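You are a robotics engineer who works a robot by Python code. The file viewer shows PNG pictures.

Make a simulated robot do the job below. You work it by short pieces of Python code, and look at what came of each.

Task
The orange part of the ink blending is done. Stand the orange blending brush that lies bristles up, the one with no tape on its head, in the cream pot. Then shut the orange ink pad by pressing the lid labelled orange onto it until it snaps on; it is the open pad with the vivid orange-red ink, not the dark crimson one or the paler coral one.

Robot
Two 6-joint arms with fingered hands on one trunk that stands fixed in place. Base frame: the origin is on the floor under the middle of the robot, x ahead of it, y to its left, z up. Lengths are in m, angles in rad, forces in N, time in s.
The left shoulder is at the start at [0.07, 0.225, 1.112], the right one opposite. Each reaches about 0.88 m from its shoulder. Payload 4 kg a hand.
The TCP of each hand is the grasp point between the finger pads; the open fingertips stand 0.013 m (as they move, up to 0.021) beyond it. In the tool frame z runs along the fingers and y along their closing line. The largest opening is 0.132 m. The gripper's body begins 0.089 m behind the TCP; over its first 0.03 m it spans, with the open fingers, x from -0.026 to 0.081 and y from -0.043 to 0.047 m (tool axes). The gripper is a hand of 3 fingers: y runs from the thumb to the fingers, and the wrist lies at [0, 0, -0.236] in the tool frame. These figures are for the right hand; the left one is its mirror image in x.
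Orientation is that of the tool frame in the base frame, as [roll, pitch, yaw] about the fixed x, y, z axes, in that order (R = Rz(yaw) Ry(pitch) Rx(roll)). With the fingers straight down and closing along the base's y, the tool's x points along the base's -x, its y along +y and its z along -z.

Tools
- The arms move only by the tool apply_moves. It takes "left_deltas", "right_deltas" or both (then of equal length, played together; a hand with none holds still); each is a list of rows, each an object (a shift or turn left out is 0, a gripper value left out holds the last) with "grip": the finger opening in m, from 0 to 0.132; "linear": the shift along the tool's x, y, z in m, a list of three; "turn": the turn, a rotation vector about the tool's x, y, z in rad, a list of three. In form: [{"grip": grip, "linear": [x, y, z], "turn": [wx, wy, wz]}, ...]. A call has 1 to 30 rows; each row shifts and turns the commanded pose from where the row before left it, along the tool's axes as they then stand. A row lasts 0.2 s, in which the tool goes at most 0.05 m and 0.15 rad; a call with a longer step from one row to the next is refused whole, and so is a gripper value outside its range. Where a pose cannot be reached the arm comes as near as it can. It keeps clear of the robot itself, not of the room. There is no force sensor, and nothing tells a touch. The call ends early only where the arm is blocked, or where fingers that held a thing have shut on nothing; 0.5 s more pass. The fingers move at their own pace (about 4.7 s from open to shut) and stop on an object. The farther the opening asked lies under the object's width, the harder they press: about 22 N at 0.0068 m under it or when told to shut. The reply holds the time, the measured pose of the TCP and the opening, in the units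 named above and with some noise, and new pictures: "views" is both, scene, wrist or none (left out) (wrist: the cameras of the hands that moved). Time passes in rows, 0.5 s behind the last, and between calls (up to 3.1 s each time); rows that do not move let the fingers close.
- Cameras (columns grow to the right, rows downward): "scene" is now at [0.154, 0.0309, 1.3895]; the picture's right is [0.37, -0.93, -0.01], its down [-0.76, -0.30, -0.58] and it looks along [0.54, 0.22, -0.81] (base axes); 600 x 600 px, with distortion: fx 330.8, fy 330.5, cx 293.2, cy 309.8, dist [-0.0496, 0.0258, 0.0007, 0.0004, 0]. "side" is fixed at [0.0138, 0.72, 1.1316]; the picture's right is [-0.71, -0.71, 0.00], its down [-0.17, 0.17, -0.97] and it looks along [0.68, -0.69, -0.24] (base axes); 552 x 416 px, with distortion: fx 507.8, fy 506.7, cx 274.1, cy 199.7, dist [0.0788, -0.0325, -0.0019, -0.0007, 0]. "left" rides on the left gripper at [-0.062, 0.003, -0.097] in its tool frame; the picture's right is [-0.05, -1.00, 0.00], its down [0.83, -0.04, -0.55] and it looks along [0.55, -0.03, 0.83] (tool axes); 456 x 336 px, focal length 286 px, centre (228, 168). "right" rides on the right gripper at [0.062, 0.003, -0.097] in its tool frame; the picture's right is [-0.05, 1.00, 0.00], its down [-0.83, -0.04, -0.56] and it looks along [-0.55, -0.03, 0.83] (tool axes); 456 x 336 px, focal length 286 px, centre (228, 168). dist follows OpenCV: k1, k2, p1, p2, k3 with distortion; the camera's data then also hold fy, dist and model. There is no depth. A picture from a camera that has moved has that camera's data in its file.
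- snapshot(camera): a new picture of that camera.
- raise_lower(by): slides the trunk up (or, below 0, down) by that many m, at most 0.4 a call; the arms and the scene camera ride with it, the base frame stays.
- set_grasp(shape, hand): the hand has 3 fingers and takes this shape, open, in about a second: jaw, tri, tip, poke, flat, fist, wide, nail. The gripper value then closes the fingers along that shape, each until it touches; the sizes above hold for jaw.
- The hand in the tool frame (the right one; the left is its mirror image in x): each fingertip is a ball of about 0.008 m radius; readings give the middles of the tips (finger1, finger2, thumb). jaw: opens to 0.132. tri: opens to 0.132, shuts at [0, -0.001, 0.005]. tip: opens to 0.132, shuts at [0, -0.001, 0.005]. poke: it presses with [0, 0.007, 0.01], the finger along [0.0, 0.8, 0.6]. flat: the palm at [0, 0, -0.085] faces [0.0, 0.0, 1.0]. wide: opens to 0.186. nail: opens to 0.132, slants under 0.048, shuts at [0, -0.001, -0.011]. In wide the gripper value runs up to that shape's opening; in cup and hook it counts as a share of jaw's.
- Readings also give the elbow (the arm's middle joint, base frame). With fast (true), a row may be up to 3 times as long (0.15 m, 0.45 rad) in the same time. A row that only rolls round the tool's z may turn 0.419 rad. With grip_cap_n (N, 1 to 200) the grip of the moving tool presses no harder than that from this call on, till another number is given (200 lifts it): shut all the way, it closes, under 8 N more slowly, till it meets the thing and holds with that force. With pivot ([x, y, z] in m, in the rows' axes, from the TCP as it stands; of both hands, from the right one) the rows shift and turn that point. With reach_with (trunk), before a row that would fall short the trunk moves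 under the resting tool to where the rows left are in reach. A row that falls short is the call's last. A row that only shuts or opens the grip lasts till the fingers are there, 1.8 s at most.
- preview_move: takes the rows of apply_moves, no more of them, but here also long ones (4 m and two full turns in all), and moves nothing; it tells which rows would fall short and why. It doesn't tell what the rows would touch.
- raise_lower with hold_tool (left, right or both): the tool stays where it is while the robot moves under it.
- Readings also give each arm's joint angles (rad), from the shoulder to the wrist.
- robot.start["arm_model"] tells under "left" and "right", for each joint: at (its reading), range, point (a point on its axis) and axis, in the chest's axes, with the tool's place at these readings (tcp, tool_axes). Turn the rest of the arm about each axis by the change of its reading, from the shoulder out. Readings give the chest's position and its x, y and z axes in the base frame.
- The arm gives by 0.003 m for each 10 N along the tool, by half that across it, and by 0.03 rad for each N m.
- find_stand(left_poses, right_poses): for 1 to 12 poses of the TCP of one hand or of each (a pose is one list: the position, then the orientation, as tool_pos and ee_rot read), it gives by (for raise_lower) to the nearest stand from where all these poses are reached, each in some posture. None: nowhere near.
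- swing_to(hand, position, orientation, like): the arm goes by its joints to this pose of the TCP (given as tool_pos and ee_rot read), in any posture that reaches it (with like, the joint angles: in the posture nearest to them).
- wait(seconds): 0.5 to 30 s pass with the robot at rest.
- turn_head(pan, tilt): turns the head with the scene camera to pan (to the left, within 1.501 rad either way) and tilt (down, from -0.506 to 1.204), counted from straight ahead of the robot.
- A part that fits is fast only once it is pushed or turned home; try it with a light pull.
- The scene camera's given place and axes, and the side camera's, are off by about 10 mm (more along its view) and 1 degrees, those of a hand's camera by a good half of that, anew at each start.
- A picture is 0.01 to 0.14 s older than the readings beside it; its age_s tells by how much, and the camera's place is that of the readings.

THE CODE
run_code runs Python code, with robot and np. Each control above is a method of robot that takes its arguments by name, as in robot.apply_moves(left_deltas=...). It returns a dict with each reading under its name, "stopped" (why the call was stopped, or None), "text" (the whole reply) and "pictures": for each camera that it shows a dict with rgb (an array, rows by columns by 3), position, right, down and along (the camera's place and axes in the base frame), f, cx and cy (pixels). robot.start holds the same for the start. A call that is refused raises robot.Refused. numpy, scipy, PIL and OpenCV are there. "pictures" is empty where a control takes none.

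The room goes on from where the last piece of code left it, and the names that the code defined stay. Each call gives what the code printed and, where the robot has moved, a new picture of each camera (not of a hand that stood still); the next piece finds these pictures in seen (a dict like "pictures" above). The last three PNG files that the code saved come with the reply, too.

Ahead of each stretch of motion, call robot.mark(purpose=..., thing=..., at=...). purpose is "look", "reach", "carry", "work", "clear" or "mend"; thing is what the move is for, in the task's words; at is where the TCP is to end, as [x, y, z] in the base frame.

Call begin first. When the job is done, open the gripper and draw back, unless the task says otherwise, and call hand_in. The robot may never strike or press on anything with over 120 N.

Request:
begin()

```text
The code runs in /workdir/runs/start0.
time: 0.0
left_tool_pos: [0.663, 0.2236, 1.0798]
left_ee_rot: [3.141, 0.004, -3.141]
left_gripper_width: 0.132
left_shape: jaw
left_fingertips: [[-0.0115, 0.0748, 0.0052], [0.0123, 0.0741, 0.0046], [0.0002, -0.0752, 0.0035]]
left_joint angles: [2.367, 0.0, 0.0, 0.871, 0.0, -1.473, 1.571]
left_elbow: [0.3155, 0.2264, 1.3201]
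right_tool_pos: [0.6698, -0.2239, 1.1213]
right_ee_rot: [3.141, 0.016, -3.141]
right_gripper_width: 0.1318
right_shape: jaw
right_fingertips: [[0.0117, 0.0741, 0.0056], [-0.0121, 0.0739, 0.0056], [-0.0002, -0.0754, 0.0033]]
right_joint angles: [2.328, 0.0, 0.0, 0.67, 0.0, -1.623, -1.571]
right_elbow: [0.3236, -0.2247, 1.3137]
trunk travel left (down, up): [-0.645, 0.195]
chest position: [0.0227, 0.0005, 1.1117]
chest axes: [[0.9998, 0.0, -0.0193], [0.0, 1.0, 0.0], [0.0193, 0.0, 0.9998]]
head pan, tilt: [0.382, 0.935]
at 0 s; pictures: scene, right, left, side
```

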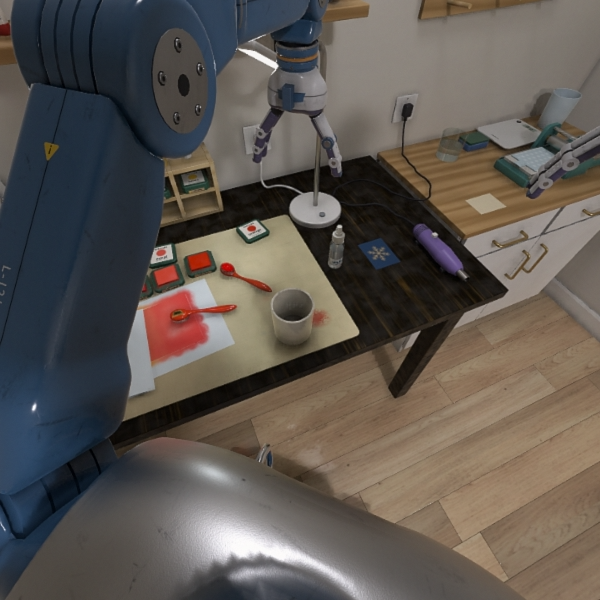

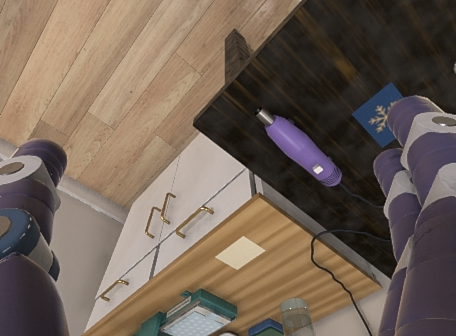

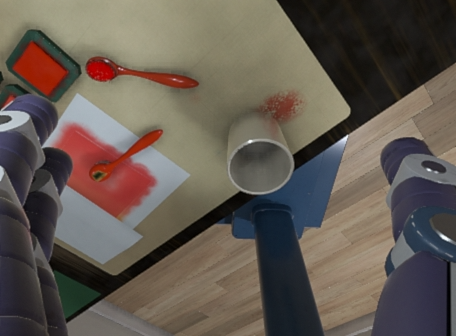

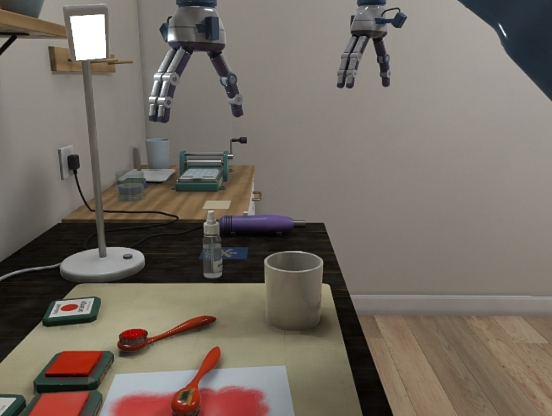

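```python
import cv2, json
from PIL import Image
S=robot.start
print(S.keys())
for k,p in S['pictures'].items():
    print(k,{a:(b if a!='rgb' else b.shape) for a,b in p.items()})
print(S['arm_model'])
def crop(p,box,s,name):
    im=Image.fromarray(np.asarray(p['rgb']).astype(np.uint8)).crop(box)
    im=im.resize((int(im.width*s),int(im.height*s)),Image.BICUBIC); im.save(name)
crop(S['pictures']['scene'],(120,140,380,420),4,'a.png')
crop(S['pictures']['side'],(0,230,350,416),3.5,'b.png')
crop(S['pictures']['left'],(0,0,320,260),3.5,'c.png')
```

```text
dict_keys(['stopped', 'text', 'time', 'left_tool_pos', 'left_ee_rot', 'left_gripper_width', 'left_shape', 'left_fingertips', 'left_joint angles', 'left_elbow', 'right_tool_pos', 'right_ee_rot', 'right_gripper_width', 'right_shape', 'right_fingertips', 'right_joint angles', 'right_elbow', 'trunk travel left (down, up)', 'chest position', 'chest axes', 'head pan, tilt', 'pictures', 'arm_model'])
scene {'position': array([0.154 , 0.0309, 1.3895]), 'right': array([ 0.3733, -0.9277, -0.0072]), 'down': array([-0.7576, -0.3004, -0.5795]), 'along': array([ 0.5355,  0.2218, -0.8149]), 'f': 330.8, 'cx': 293.2, 'cy': 309.8, 'fy': 330.5, 'dist': array([-0.0496,  0.0258,  0.0007,  0.0004,  0.    ]), 'model': 'radial', 'age_s': 0.035, 'rgb': (600, 600, 3)}
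right {'position': array([ 0.6049, -0.2212,  1.2164]), 'right': array([5.220e-02, 9.986e-01, 8.000e-04]), 'down': array([ 0.822 , -0.0435,  0.5678]), 'along': array([ 0.5671, -0.029 , -0.8231]), 'f': 286.1, 'cx': 228.0, 'cy': 168.0, 'age_s': 0.018, 'rgb': (336, 456, 3)}
left {'position': array([0.7245, 0.2277, 1.1781]), 'right': array([ 5.260e-02, -9.986e-01,  4.000e-04]), 'down': array([-0.8325, -0.0436,  0.5524]), 'along': array([-0.5517, -0.0292, -0.8336]), 'f': 286.1, 'cx': 228.0, 'cy': 168.0, 'age_s': 0.039, 'rgb': (336, 456, 3)}
side {'position': array([0.0138, 0.72  , 1.1316]), 'right': array([-0.7086, -0.7056,  0.    ]), 'down': array([-0.1707,  0.1714, -0.9703]), 'along': array([ 0.6847, -0.6876, -0.2419]), 'f': 507.8, 'cx': 274.1, 'cy': 199.7, 'fy': 506.7, 'dist': array([ 0.0788, -0.0325, -0.0019, -0.0007,  0.    ]), 'model': 'radial', 'age_s': 0.019, 'rgb': (416, 552, 3)}
{'left': {'at': [2.36614, 0.00017, 0.0, 0.87022, -0.00035, -1.47288, 1.57097], 'range': [[-1.15192, 2.96706], [-0.40143, 2.56563], [0.0, 0.0], [0.03491, 2.51327], [-2.86234, 2.86234], [-2.00713, 2.00713], [-3.00197, 3.00197]], 'point': [[0.0485, 0.155, 0.0014], [0.0485, 0.225, 0.0014], [0.1149, 0.225, 0.0718], [0.2916, 0.225, 0.2155], [0.3947, 0.2251, 0.2398], [0.6103, 0.2251, 0.2278], [0.6126, 0.2251, 0.1729]], 'axis': [[0.0, -1.0, 0.0], [-0.7275, 0.0, 0.6861], [0.0, 0.0, 0.0], [-0.0001, 1.0, -0.0001], [-0.9985, -0.0001, 0.0554], [0.0001, -1.0, -0.0002], [-0.0425, -0.0002, 0.9991]], 'slides': [False, False, False, False, False, False, False], 'tcp': [0.6203, 0.2251, -0.0083], 'tool_axes': [[-0.9991, -0.0002, -0.0425], [-0.0003, 1.0, 0.0002], [0.0425, 0.0002, -0.9991]]}, 'right': {'at': [2.32862, -0.00052, 0.0, 0.67073, 0.00052, -1.62298, -1.56992], 'range': [[-1.15192, 2.96706], [-0.40143, 2.56563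], [0.0, 0.0], [0.03491, 2.51327], [-2.86234, 2.86234], [-2.00713, 2.00713], [-3.00197, 3.00197]], 'point': [[0.0485, -0.155, 0.0014], [0.0485, -0.225, 0.0014], [0.1175, -0.225, 0.0692], [0.2995, -0.2249, 0.2062], [0.3973, -0.2248, 0.2468], [0.612, -0.2247, 0.2697], [0.615, -0.2247, 0.2148]], 'axis': [[0.0, -1.0, 0.0], [0.7012, 0.0, -0.7129], [0.0, 0.0, 0.0], [-0.0003, 1.0, -0.0003], [0.9944, 0.0004, 0.1061], [0.0004, -1.0, -0.0001], [0.0541, 0.0002, -0.9985]], 'slides': [False, False, False, False, False, False, False], 'tcp': [0.6248, -0.2247, 0.0337], 'tool_axes': [[-0.9985, 0.0005, -0.0541], [0.0005, 1.0, 0.0002], [0.0541, 0.0002, -0.9985]]}}
at 0 s; pictures: a.png, b.png, c.png
```

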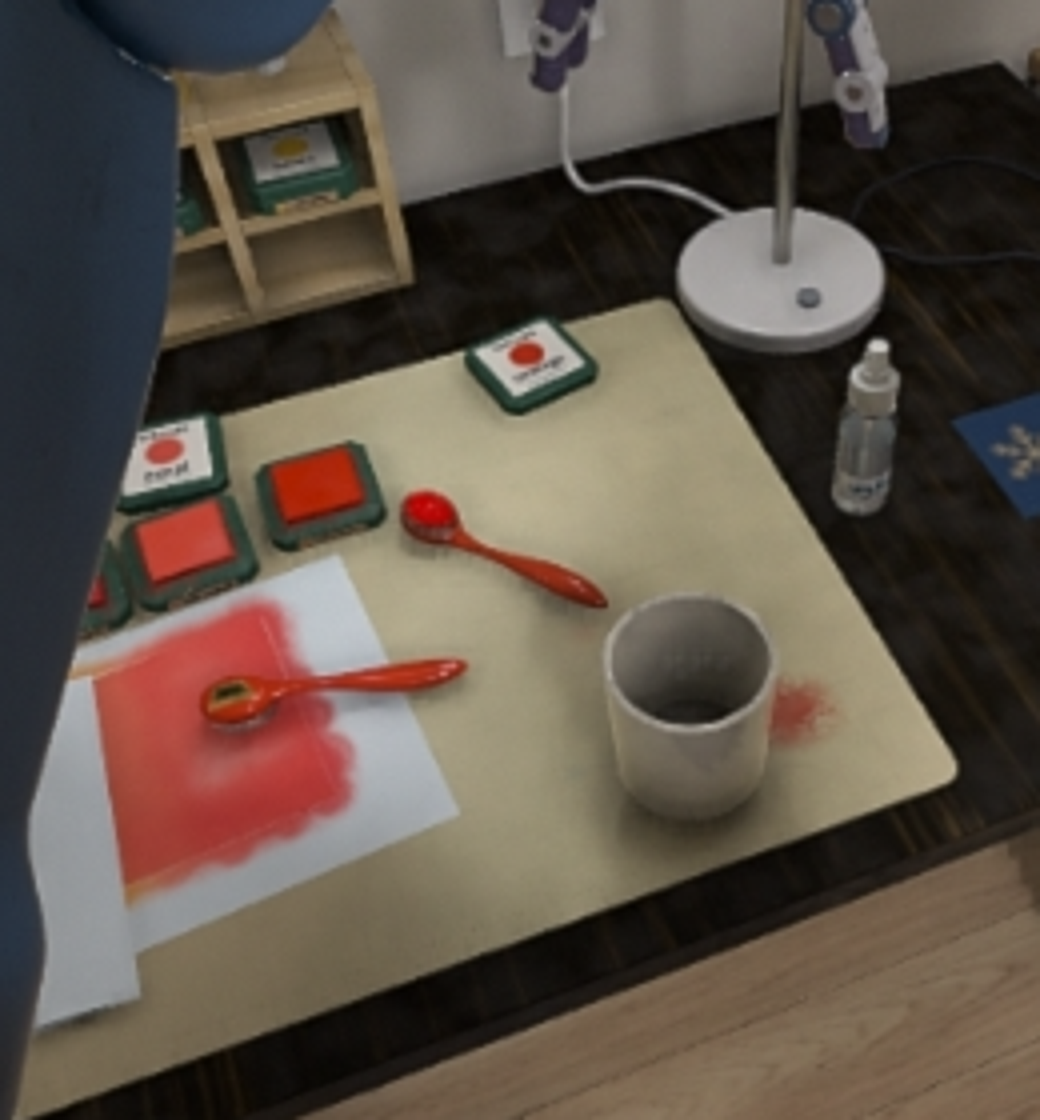

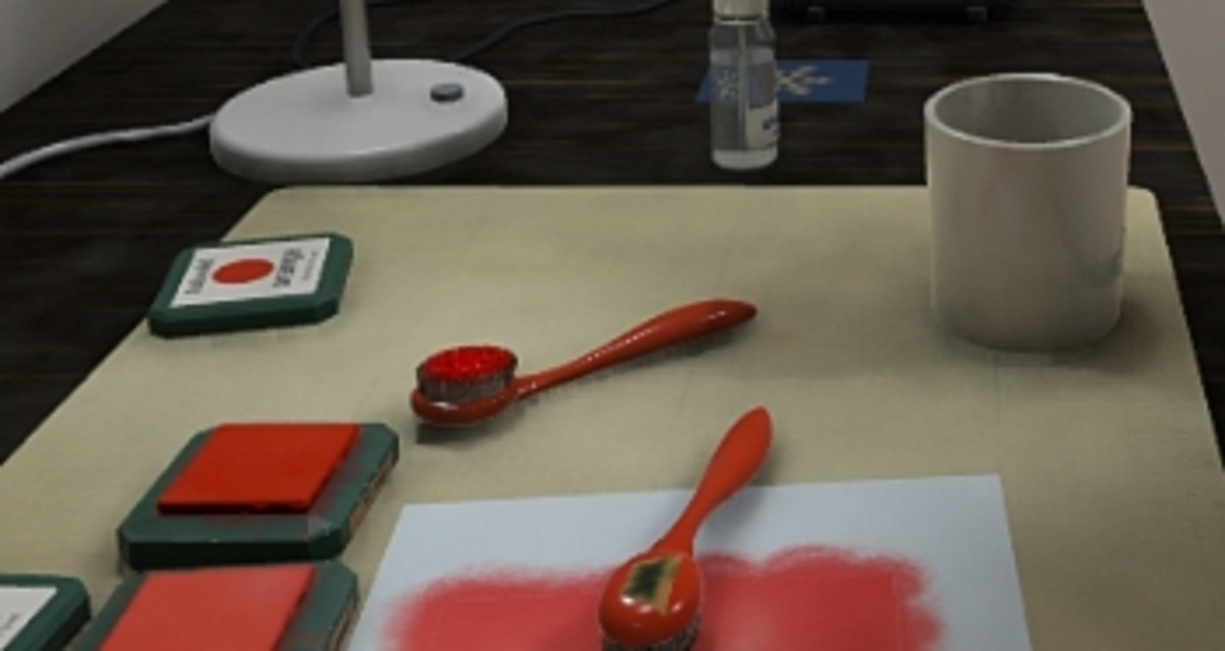

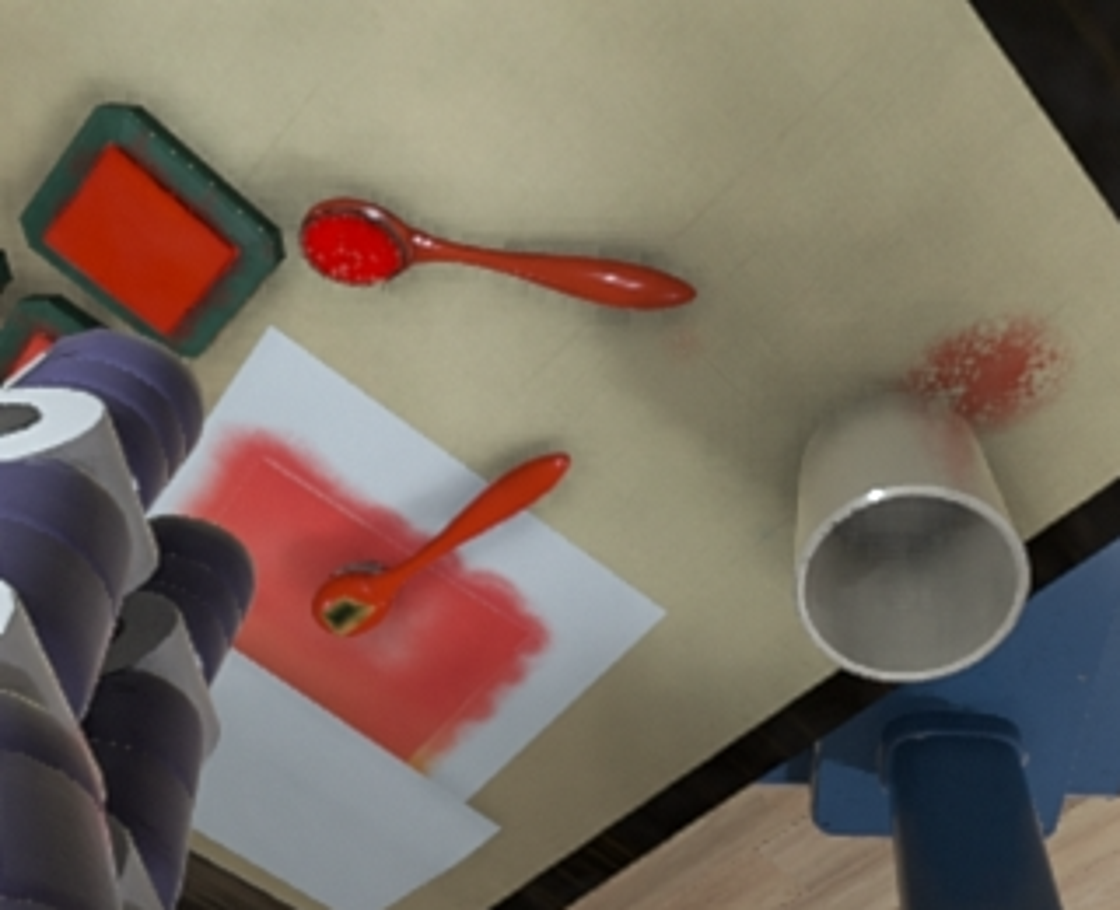

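```python
from scipy.spatial.transform import Rotation as Rot
from scipy.optimize import least_squares
from PIL import ImageDraw
def avg(cam,n=6):
    ps=[robot.snapshot(camera=cam) for _ in range(n)]
    pp=[r['pictures'][cam] for r in ps]
    p=dict(pp[-1]); p['rgb']=np.mean([q['rgb'].astype(float) for q in pp],0)
    for k in ['position','right','down','along']:
        p[k]=np.mean([q[k] for q in pp],0)
    return p
P0={c:avg(c) for c in ['scene','side','left','right']}
print(robot.snapshot(camera='left').keys())
for c in P0: print(c,P0[c]['position'],P0[c]['along'])
def gcrop(p,box,s,name,step=10,pts=None,gain=1.0,lines=None):
    a=np.clip(np.asarray(p['rgb'])*gain,0,255).astype(np.uint8)
    im=Image.fromarray(a).crop(box)
    im=im.resize((int(im.width*s),int(im.height*s)),Image.BICUBIC)
    d=ImageDraw.Draw(im)
    T=lambda u,v:((u+0.5-box[0])*s,(v+0.5-box[1])*s)
    if step:
      for u in range((box[0]//step+1)*step,box[2],step):
        x=T(u,0)[0]; d.line([(x,0),(x,8)],fill=(255,255,0)); d.text((x+2,8),str(u),fill=(255,255,0))
      for v in range((box[1]//step+1)*step,box[3],step):
        y=T(0,v)[1]; d.line([(0,y),(8,y)],fill=(255,255,0)); d.text((10,y-4),str(v),fill=(255,255,0))
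    if pts is not None:
        for u,v in pts:
            x,y=T(u,v); d.ellipse([x-2,y-2,x+2,y+2],fill=(0,255,255))
    if lines is not None:
        for L in lines:
            d.line([T(u,v) for u,v in L],fill=(0,255,255),width=1)
    im.save(name)
gcrop(P0['scene'],(140,210,300,350),7,'a.png',gain=1.2)
gcrop(P0['side'],(20,276,240,416),6,'b.png',gain=1.3)
gcrop(P0['left'],(0,10,210,200),6,'c.png',gain=1.2)
```

```text
dict_keys(['stopped', 'text', 'taken', 'pictures'])
scene [0.154  0.0309 1.3895] [ 0.5355  0.2218 -0.8149]
side [0.0138 0.72   1.1316] [ 0.6847 -0.6876 -0.2419]
left [0.7245 0.2277 1.1781] [-0.5517 -0.0292 -0.8336]
right [ 0.6049 -0.2212  1.2164] [ 0.5671 -0.029  -0.8231]
at 0 s; pictures: a.png, b.png, c.png
```

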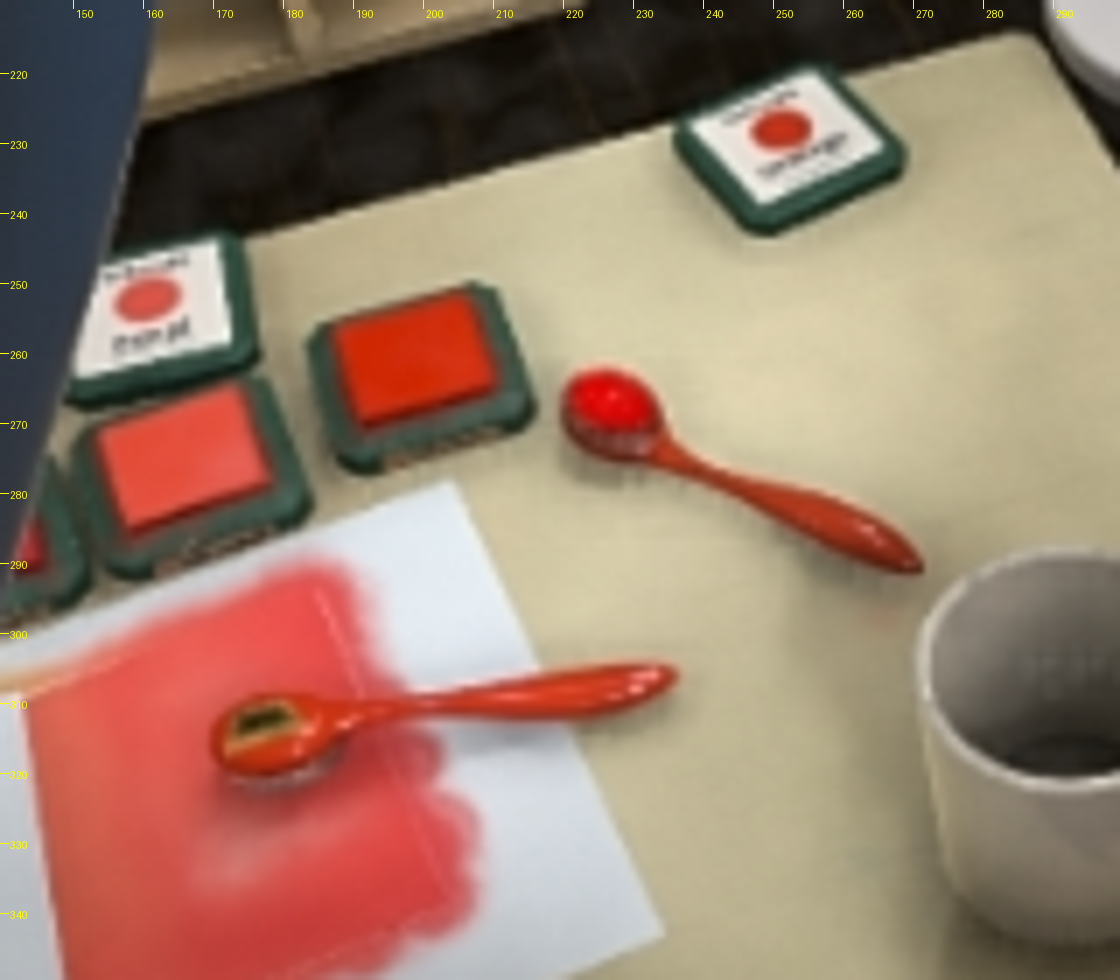

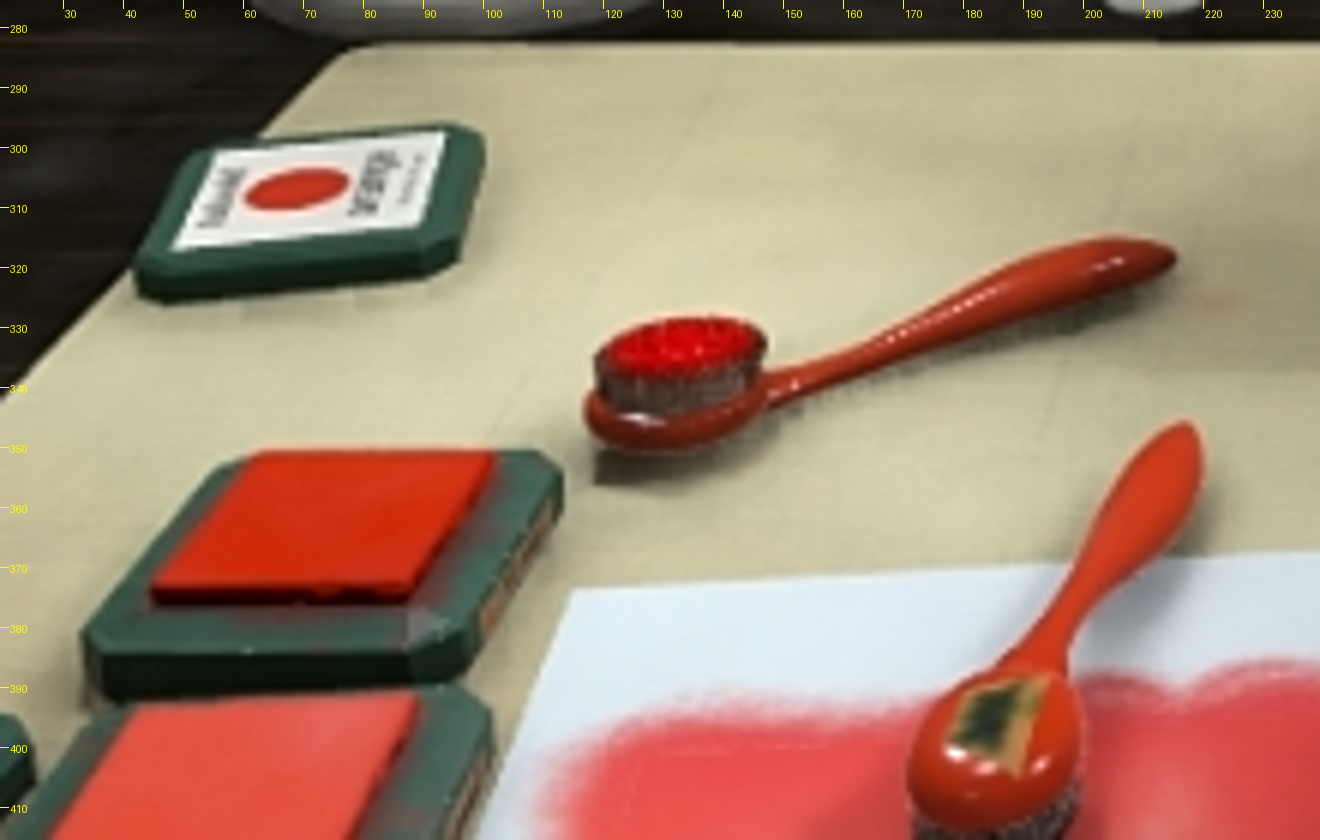

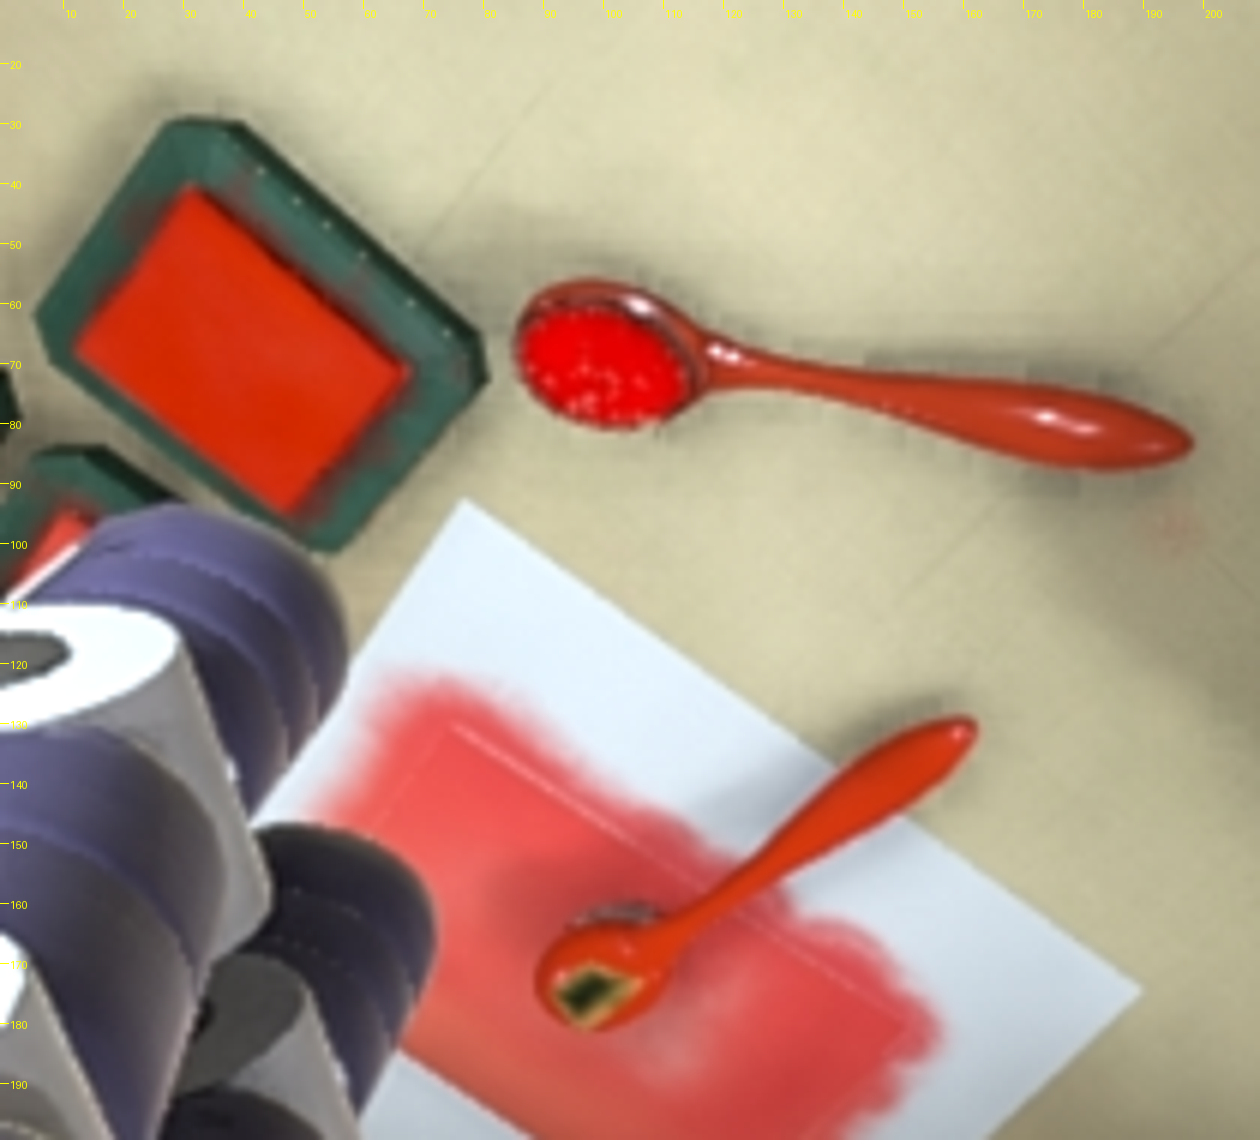

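```python
def proj(p,X):
    X=np.atleast_2d(X)-p['position']
    R=np.array([p['right'],p['down'],p['along']])
    c=X@R.T; x=c[:,0]/c[:,2]; y=c[:,1]/c[:,2]
    if 'dist' in p:
        k1,k2,p1,p2,k3=p['dist']; r2=x*x+y*y; g=1+k1*r2+k2*r2**2+k3*r2**3
        x,y=x*g+2*p1*x*y+p2*(r2+2*x*x), y*g+p1*(r2+2*y*y)+2*p2*x*y
    return np.c_[p['f']*x+p['cx'],p.get('fy',p['f'])*y+p['cy']]
def ray(p,uv):
    K=np.array([[p['f'],0,p['cx']],[0,p.get('fy',p['f']),p['cy']],[0,0,1.]])
    n=cv2.undistortPoints(np.array([[uv]],float),K,np.array(p.get('dist',np.zeros(5)),float))[0,0]
    d=n[0]*p['right']+n[1]*p['down']+p['along']; return d/np.linalg.norm(d)
def onz(p,uv,z):
    d=ray(p,uv); return p['position']+d*(z-p['position'][2])/d[2]
def tri(obs):
    A=np.zeros((3,3));b=np.zeros(3)
    for p,uv in obs:
        d=ray(p,uv);M=np.eye(3)-np.outer(d,d);A+=M;b+=M@p['position']
    return np.linalg.solve(A,b)
def Rof(e): return Rot.from_euler('xyz',e).as_matrix()
tips={h:np.array(S[h+'_tool_pos'])+np.array(S[h+'_fingertips'])@Rof(S[h+'_ee_rot']).T for h in ['left','right']}
allt=np.vstack([tips['left'],tips['right']])
print(proj(P0['scene'],allt)); print(proj(P0['side'],allt)); print(proj(P0['left'],tips['left']))
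gcrop(P0['scene'],(230,120,410,360),5,'a.png',gain=1.3,pts=proj(P0['scene'],allt))
gcrop(P0['side'],(130,50,410,340),4.5,'b.png',gain=1.3,pts=proj(P0['side'],allt))
gcrop(P0['left'],(200,60,456,230),5,'c.png',gain=1.2,pts=proj(P0['left'],tips['left']))
```

```text
[[264.85097616 149.28638503]
 [259.55066123 155.60146858]
 [342.44326462 168.44246542]
 [548.58344984 189.57630328]
 [548.01572056 180.19426031]
 [677.58721208 207.1268113 ]]
[[158.61484174 111.99754785]
 [168.20409969 112.55552817]
 [240.17881069 106.9748768 ]
 [351.07495357  80.56648578]
 [341.79565621  80.29671981]
 [386.89858533  78.44118242]]
[[ 40.35704783 120.47285511]
 [ 58.3138007  171.5930361 ]
 [407.14442926 164.49369931]]
at 0 s; pictures: a.png, b.png, c.png
```

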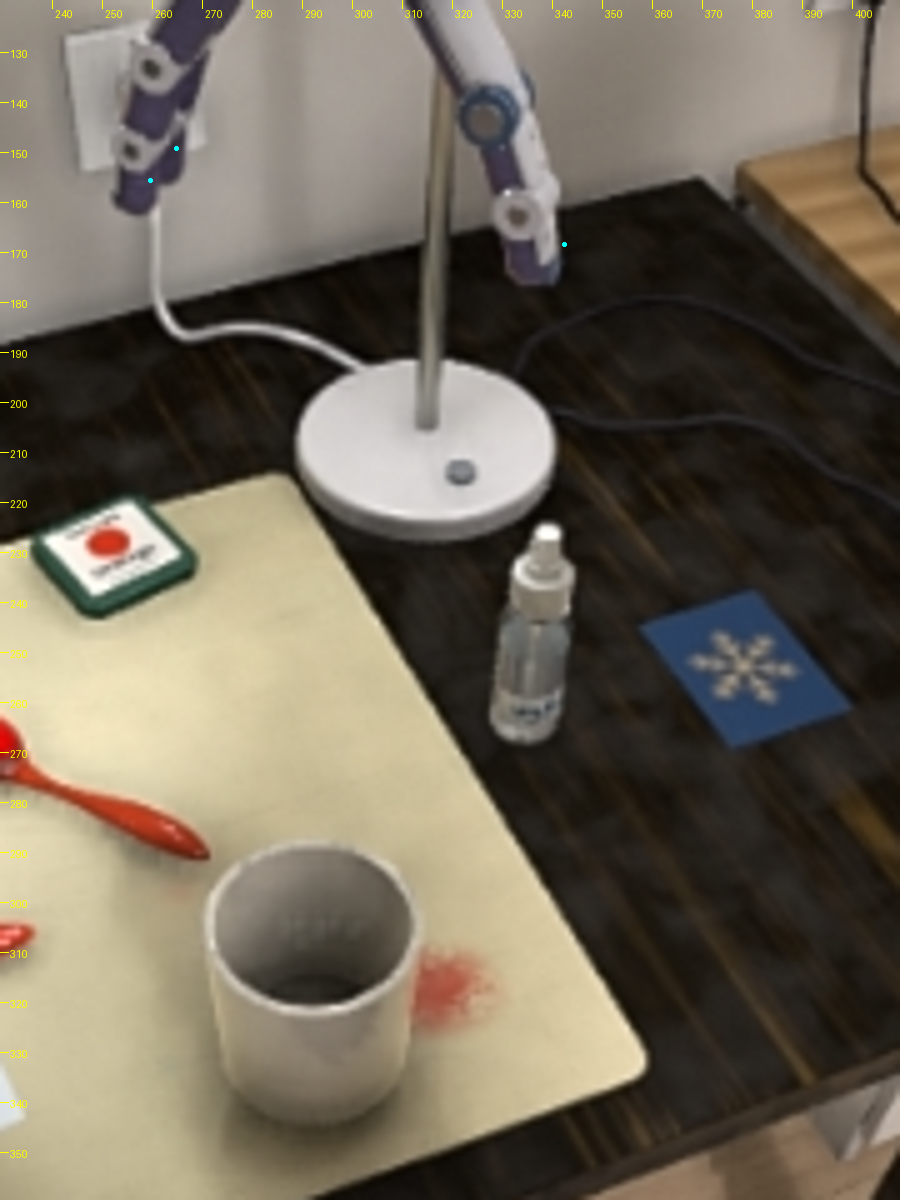

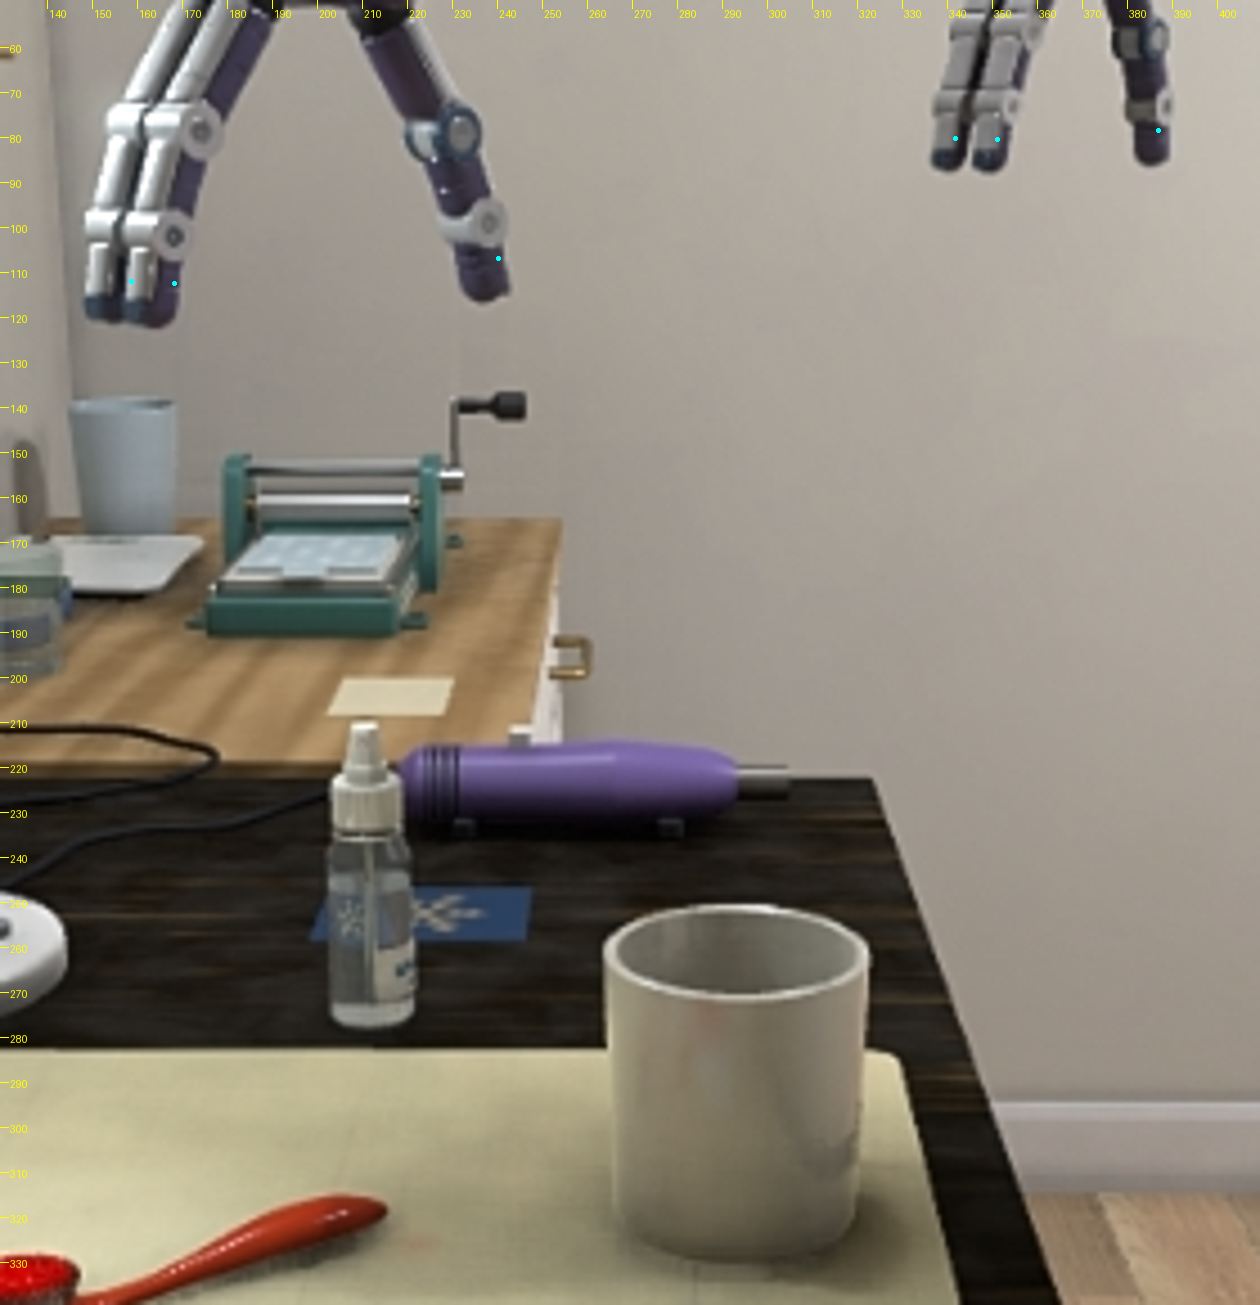

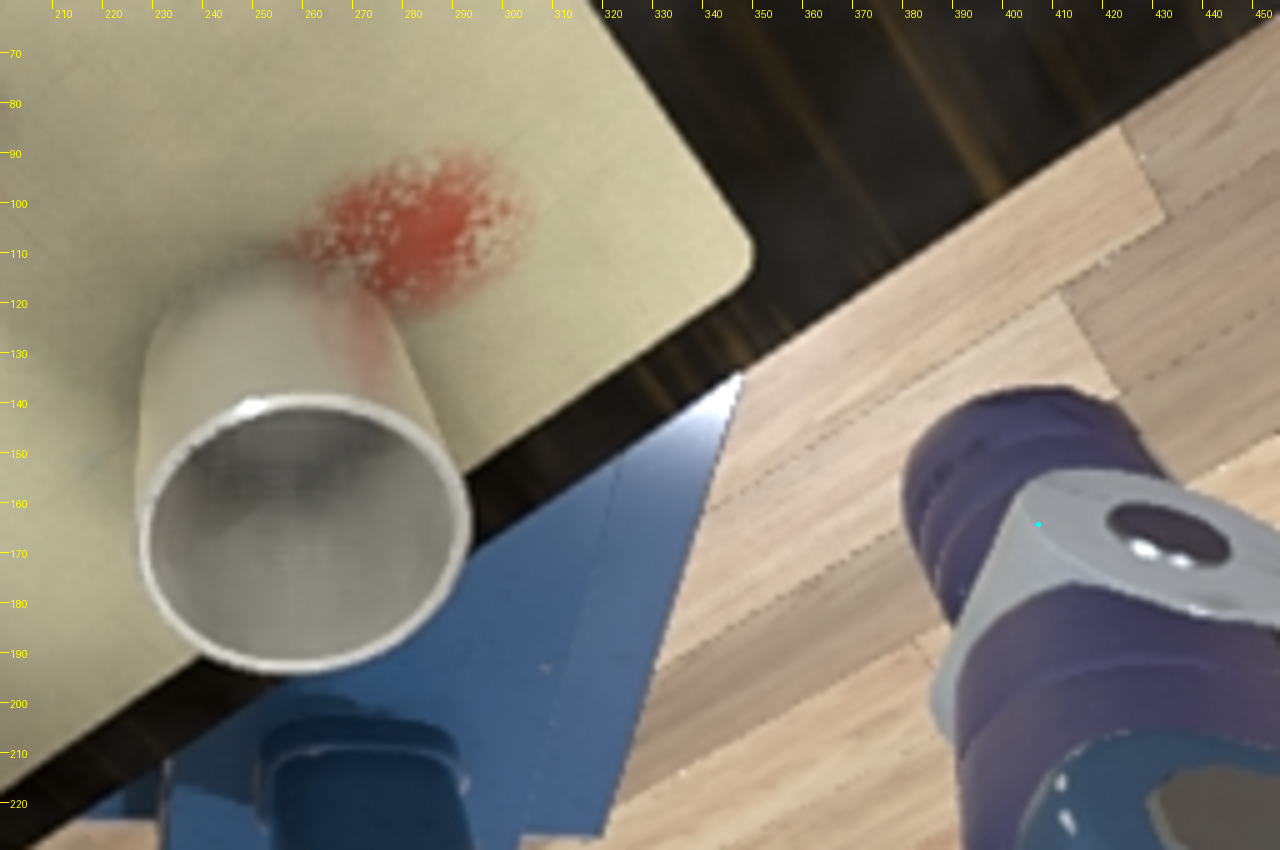

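```python
def cp(box,s): return lambda x,y:(x/s+box[0]-0.5,y/s+box[1]-0.5)
a=cp((140,210),7); b=cp((20,276),6); c=cp((0,10),6)
a2=cp((230,120),5); b2=cp((130,50),4.5); c2=cp((200,60),5)
OBS={
'padA':{'scene':a(328,326),'side':b(150,589),'left':c(73,352)},
'padB':{'scene':a(470,289),'side':b(259,452),'left':c(192,184)},
'padC':{'scene':a(499,383),'side':b(499,451),'left':c(411,373)},
'padD':{'scene':a(358,423),'side':b(412,586),'left':c(289,518)},
'P1':{'scene':a(453,481),'side':b(573,591),'left':c(464,497)},
'P2':{'scene':a(665,934),'left':c(1143,990)},
'tail':{'scene':a(923,568),'side':b(1178,258),'left':c(1194,442)},
'bris':{'scene':a(610,400),'side':b(683,345),'left':c(603,367)},
'tail2':{'scene':a(679,675),'side':b(1187,424),'left':c(977,724)},
'tape':{'scene':a(262,720),'side':b(990,720),'left':c(588,992)},
'lidA':{'scene':a(690,127),'side':b(172,251)},
'lidB':{'scene':a(812,69),'side':b(217,153)},
'lidC':{'scene':a(884,143),'side':b(446,131)},
'lidD':{'scene':a(760,205),'side':b(418,229)},
'dot':{'scene':a(780,129),'side':b(297,189)},
'spray':{'scene':a2(548,532),'side':b2(364,725)},
'stA':{'scene':a2(640,628),'side':b2(310,940)},
'stC':{'scene':a2(852,707),'side':b2(532,886),'right':(351.5,114)},
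'stD':{'scene':a2(734,747),'side':b2(529,939),'right':(392,82)},
'snow':{'scene':a2(744,666),'side':b2(428,912),'right':(382,119.5)},
'matC':{'scene':a2(645,1072),'side':b2(895,1054),'left':c2(754,257)},
'pot':{'scene':a2(313,928),'side':b2(737,950),'left':c2(305,538)},
'tabC':{'scene':(508,292),'side':b2(873,778),'right':(192.5,121)},
}
KN=[('scene',tips['left'][0],a2(166,165)),('scene',tips['left'][1],a2(136,194)),('scene',tips['left'][2],a2(532,262)),
('side',tips['left'][0],b2(110,299)),('side',tips['left'][1],b2(153,303)),('side',tips['left'][2],b2(483,277)),
('side',tips['right'][0],b2(990,154)),('side',tips['right'][1],b2(948,153)),('side',tips['right'][2],b2(1151,148))]
def adj(p,x):
    q=dict(p); R0=np.array([p['right'],p['down'],p['along']]).T
    R=R0@Rot.from_rotvec(x[3:6]).as_matrix()
    q['position']=p['position']+R0@x[:3]; q['right'],q['down'],q['along']=R.T; return q
cams=['scene','side','left','right']; names=list(OBS)
X0=np.array([tri([(P0[k],uv) for k,uv in OBS[n].items()]) for n in names])
def res(v):
    C={k:adj(P0[k],v[6*i:6*i+6]) for i,k in enumerate(cams)}; X=v[24:].reshape(-1,3); r=[]
    for n,x in zip(names,X):
        for k,uv in OBS[n].items(): r+=list((proj(C[k],x)[0]-uv)/(1.5 if n in('tabC','pot') or k=='right' else 0.5))
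    for k,x,uv in KN: r+=list((proj(C[k],x)[0]-uv)/1.0)
    for i,k in enumerate(cams):
        s=1 if i<2 else 0.55
        r+=list(v[6*i:6*i+3]/(np.array([0.006,0.006,0.01])*s))+list(v[6*i+3:6*i+6]/(0.011*s))
    D=dict(zip(names,X))
    for g in (['padA','padB','padC','padD'],['lidA','lidB','lidC','lidD','dot'],['P1','P2','matC'],['stA','stC','stD','snow']):
        z=np.array([D[n][2] for n in g]); r+=list((z-z.mean())/0.0005)
    r.append((D['P1'][2]-D['snow'][2]-0.002)/0.002)
    return np.array(r)
sol=least_squares(res,np.r_[np.zeros(24),X0.ravel()],loss='soft_l1')
np.set_printoptions(precision=4,suppress=True,linewidth=150)
print(sol.cost,len(sol.fun)); print(sol.x[:24].reshape(4,6))
CAL={k:sol.x[6*i:6*i+6] for i,k in enumerate(cams)}
C0={k:adj(P0[k],CAL[k]) for k in cams}
W=dict(zip(names,sol.x[24:].reshape(-1,3)))
for n,x0 in zip(names,X0): print(n,W[n],x0,[np.round(proj(C0[k],W[n])[0]-uv,1) for k,uv in OBS[n].items()])
for g in ('pad','lid'):
    Q=np.array([W[g+k] for k in 'ABCD']); print(g,Q.mean(0)); 
    for i in range(4):
        d=Q[(i+1)%4]-Q[i]; print(np.linalg.norm(d),np.degrees(np.arctan2(d[1],d[0])))
```

```text
17.14034082858297 181
[[ 0.0053  0.0031 -0.0228 -0.0017  0.006  -0.0059]
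 [ 0.0015 -0.0024  0.0117  0.0067  0.0032  0.0013]
 [ 0.001   0.0028  0.001  -0.0016  0.002   0.0092]
 [ 0.0017  0.0016 -0.0014 -0.0028  0.0046 -0.0012]]
padA [0.6071 0.51   0.7814] [0.6088 0.5189 0.7755] [array([0.3, 0.3]), array([-0.3,  0. ]), array([0.2, 0. ])]
padB [0.6438 0.4722 0.7811] [0.6463 0.4808 0.7743] [array([-0.4,  0.2]), array([ 0.1, -0.2]), array([-0.1, -0.1])]
padC [0.6059 0.4364 0.7811] [0.6078 0.4446 0.7746] [array([-0.1,  0.1]), array([ 0.5, -0. ]), array([-0.4, -0.2])]
padD [0.5702 0.4737 0.7812] [0.5716 0.4819 0.7752] [array([ 0.2, -0.1]), array([-0. ,  0.1]), array([-0. ,  0.1])]
P1 [0.5711 0.4397 0.7639] [0.5725 0.4476 0.7574] [array([-0.2, -0.4]), array([0.1, 0.1]), array([ 0.1, -0.1])]
P2 [0.4302 0.2771 0.764 ] [0.4346 0.2819 0.7679] [array([-0.2,  0.2]), array([ 0.1, -0.2])]
tail [0.5935 0.2602 0.7671] [0.5953 0.2676 0.761 ] [array([-0.1,  0.6]), array([-0.1, -0.2]), array([ 0. , -0.1])]
bris [0.6103 0.3902 0.7865] [0.6118 0.3983 0.78  ] [array([ 0.3, -0. ]), array([-0.1,  0. ]), array([-0. ,  0.1])]
tail2 [0.5188 0.3171 0.7725] [0.52   0.324  0.7667] [array([-0.1, -0.4]), array([0.2, 0.1]), array([ 0. , -0.1])]
tape [0.4404 0.4267 0.7894] [0.4419 0.4332 0.7846] [array([0. , 0.1]), array([-0.2, -0. ]), array([0.2, 0.1])]
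lidA [0.7655 0.4418 0.775 ] [0.7702 0.4516 0.7656] [array([-0.2, -0.4]), array([0.1, 0. ])]
lidB [0.8152 0.4101 0.775 ] [0.8191 0.4203 0.7663] [array([-0.,  0.]), array([-0., -0.])]
lidC [0.7838 0.3619 0.7751] [0.7861 0.3722 0.7678] [array([0.2, 0.2]), array([-0.1,  0.1])]
lidD [0.7335 0.3939 0.7749] [0.7376 0.4035 0.7662] [array([-0.2, -0.1]), array([ 0.1, -0.1])]
dot [0.777  0.4056 0.7751] [0.7801 0.4157 0.7671] [array([ 0.1, -0.1]), array([0. , 0.2])]
spray [0.7444 0.147  0.8902] [0.742  0.1579 0.8844] [array([0. , 0.1]), array([-0. , -0.1])]
stA [0.8386 0.108  0.7619] [0.836  0.1204 0.7551] [array([-0.1, -0.4]), array([0.2, 0. ])]
stC [ 0.8216 -0.015   0.762 ] [ 0.8252 -0.0075  0.7493] [array([0. , 0.1]), array([0. , 0.1]), array([0.1, 0.8])]
stD [0.7674 0.0371 0.7621] [0.77   0.0456 0.7513] [array([-0.1,  0.5]), array([-0.2, -0. ]), array([-1.1,  0.2])]
snow [0.8306 0.0449 0.7619] [0.8382 0.0513 0.7466] [array([0.5, 0. ]), array([-0.2, -0.1]), array([ 3.4, -1.5])]
matC [0.5588 0.027  0.7638] [0.5604 0.0352 0.7578] [array([ 0.4, -0.5]), array([-0.2,  0.1]), array([-0. ,  0.5])]
pot [0.5126 0.1713 0.8588] [0.5136 0.1775 0.8539] [array([ 0.2, -0.5]), array([0.4, 0.1]), array([-0.3, -0.1])]
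tabC [ 0.8213 -0.2905  0.7608] [ 0.8279 -0.2856  0.7457] [array([-0.9, -0.2]), array([2.4, 0.2]), array([-0. ,  0.7])]
pad [0.6068 0.4731 0.7812]
0.052690791934668614 -45.78428492693556
0.05215417387918012 -136.69935791154043
0.05157997629184919 133.79571494941936
0.05177041343505628 44.52406144872115
lid [0.7745 0.4019 0.775 ]
0.05891904841626696 -32.53149808956123
0.05752945700595199 -123.0367969839465
0.059672069942067675 147.5435279270757
0.05761906529277271 56.21549963770537
at 0 s; pictures: none, as the robot has not moved
```

```python
ZM=0.764
print('lamp base',tri([(C0['scene'],a2(427,426)),(C0['side'],(102,256))]))
print('lamp head',tri([(C0['scene'],(262,55)),(C0['side'],(89,37))]))
for uv in [(223,210),(160,228)]: print('rack',onz(C0['scene'],uv,0.762))
# pot rim fit
rim={'scene':[a2(205,925),a2(421,925),a2(313,841),a2(313,1016)],'side':[b2(604,955),b2(870,955),b2(737,903),b2(737,1000)],'left':[c2(138,540),c2(472,525),c2(310,393),c2(300,675)]}
th=np.linspace(0,2*np.pi,721)
def circ(v): return np.c_[v[0]+v[3]*np.cos(th),v[1]+v[3]*np.sin(th),np.full_like(th,v[2])]
def rr(v): return [np.min(np.linalg.norm(proj(C0[k],circ(v))-uv,axis=1)) for k in rim for uv in rim[k]]
s=least_squares(rr,[0.5126,0.1713,0.859,0.043],diff_step=1e-3); print('pot',s.x,s.fun); POT=s.x
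# brush profile
u=W['bris']-W['tail']; u[2]=0; u/=np.linalg.norm(u); n=np.array([u[1],-u[0],0]); print(u,np.degrees(np.arctan2(u[1],u[0])))
def ortho(p,o,ex,ey,xr,yr,res=0.0002):
    xs=np.arange(xr[0],xr[1],res); ys=np.arange(yr[0],yr[1],res)
    G=o+xs[None,:,None]*ex+ys[:,None,None]*ey
    uv=proj(p,G.reshape(-1,3)).reshape(len(ys),len(xs),2).astype(np.float32)
    return cv2.remap(np.asarray(p['rgb']).astype(np.float32),uv[...,0],uv[...,1],cv2.INTER_CUBIC)
o=W['tail'].copy(); o[2]=0.770
ims=[ortho(C0[k],o,u,n,(-0.02,0.18),(-0.03,0.03)) for k in ['left','scene','side']]
ims.append(ortho(C0['side'],o,u,np.array([0,0,-1.]),(-0.02,0.18),(-0.03,0.03)))
im=np.clip(np.vstack(ims)*1.2,0,255).astype(np.uint8).copy()
for i in range(4): im[150+300*i,::4]=(0,255,255)
for x in range(0,1000,50): im[::6,x]=(0,0,255)
Image.fromarray(im).save('a.png')
im=np.clip(ortho(C0['scene'],np.array([0.6,0.35,ZM]),np.array([0,-1.,0]),np.array([-1.,0,0]),(-0.4,0.4),(-0.4,0.4),0.0008)*1.3,0,255).astype(np.uint8); Image.fromarray(im).save('b.png')
gcrop(P0['side'],(130,0,270,140),7,'c.png',gain=1.4)
```

```text
lamp base [0.9337 0.2694 0.7847]
lamp head [0.7794 0.3362 1.191 ]
rack [0.8321 0.5302 0.762 ]
rack [0.6913 0.6626 0.762 ]
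pot [0.5122 0.1717 0.8599 0.0448] [0.3165 0.2318 0.255  0.0929 0.729  0.4986 0.2311 0.584  0.5242 0.2214 0.2233 0.6656]
[0.1287 0.9917 0.    ] 82.6057378567258
at 0 s; pictures: a.png, b.png, c.png
```

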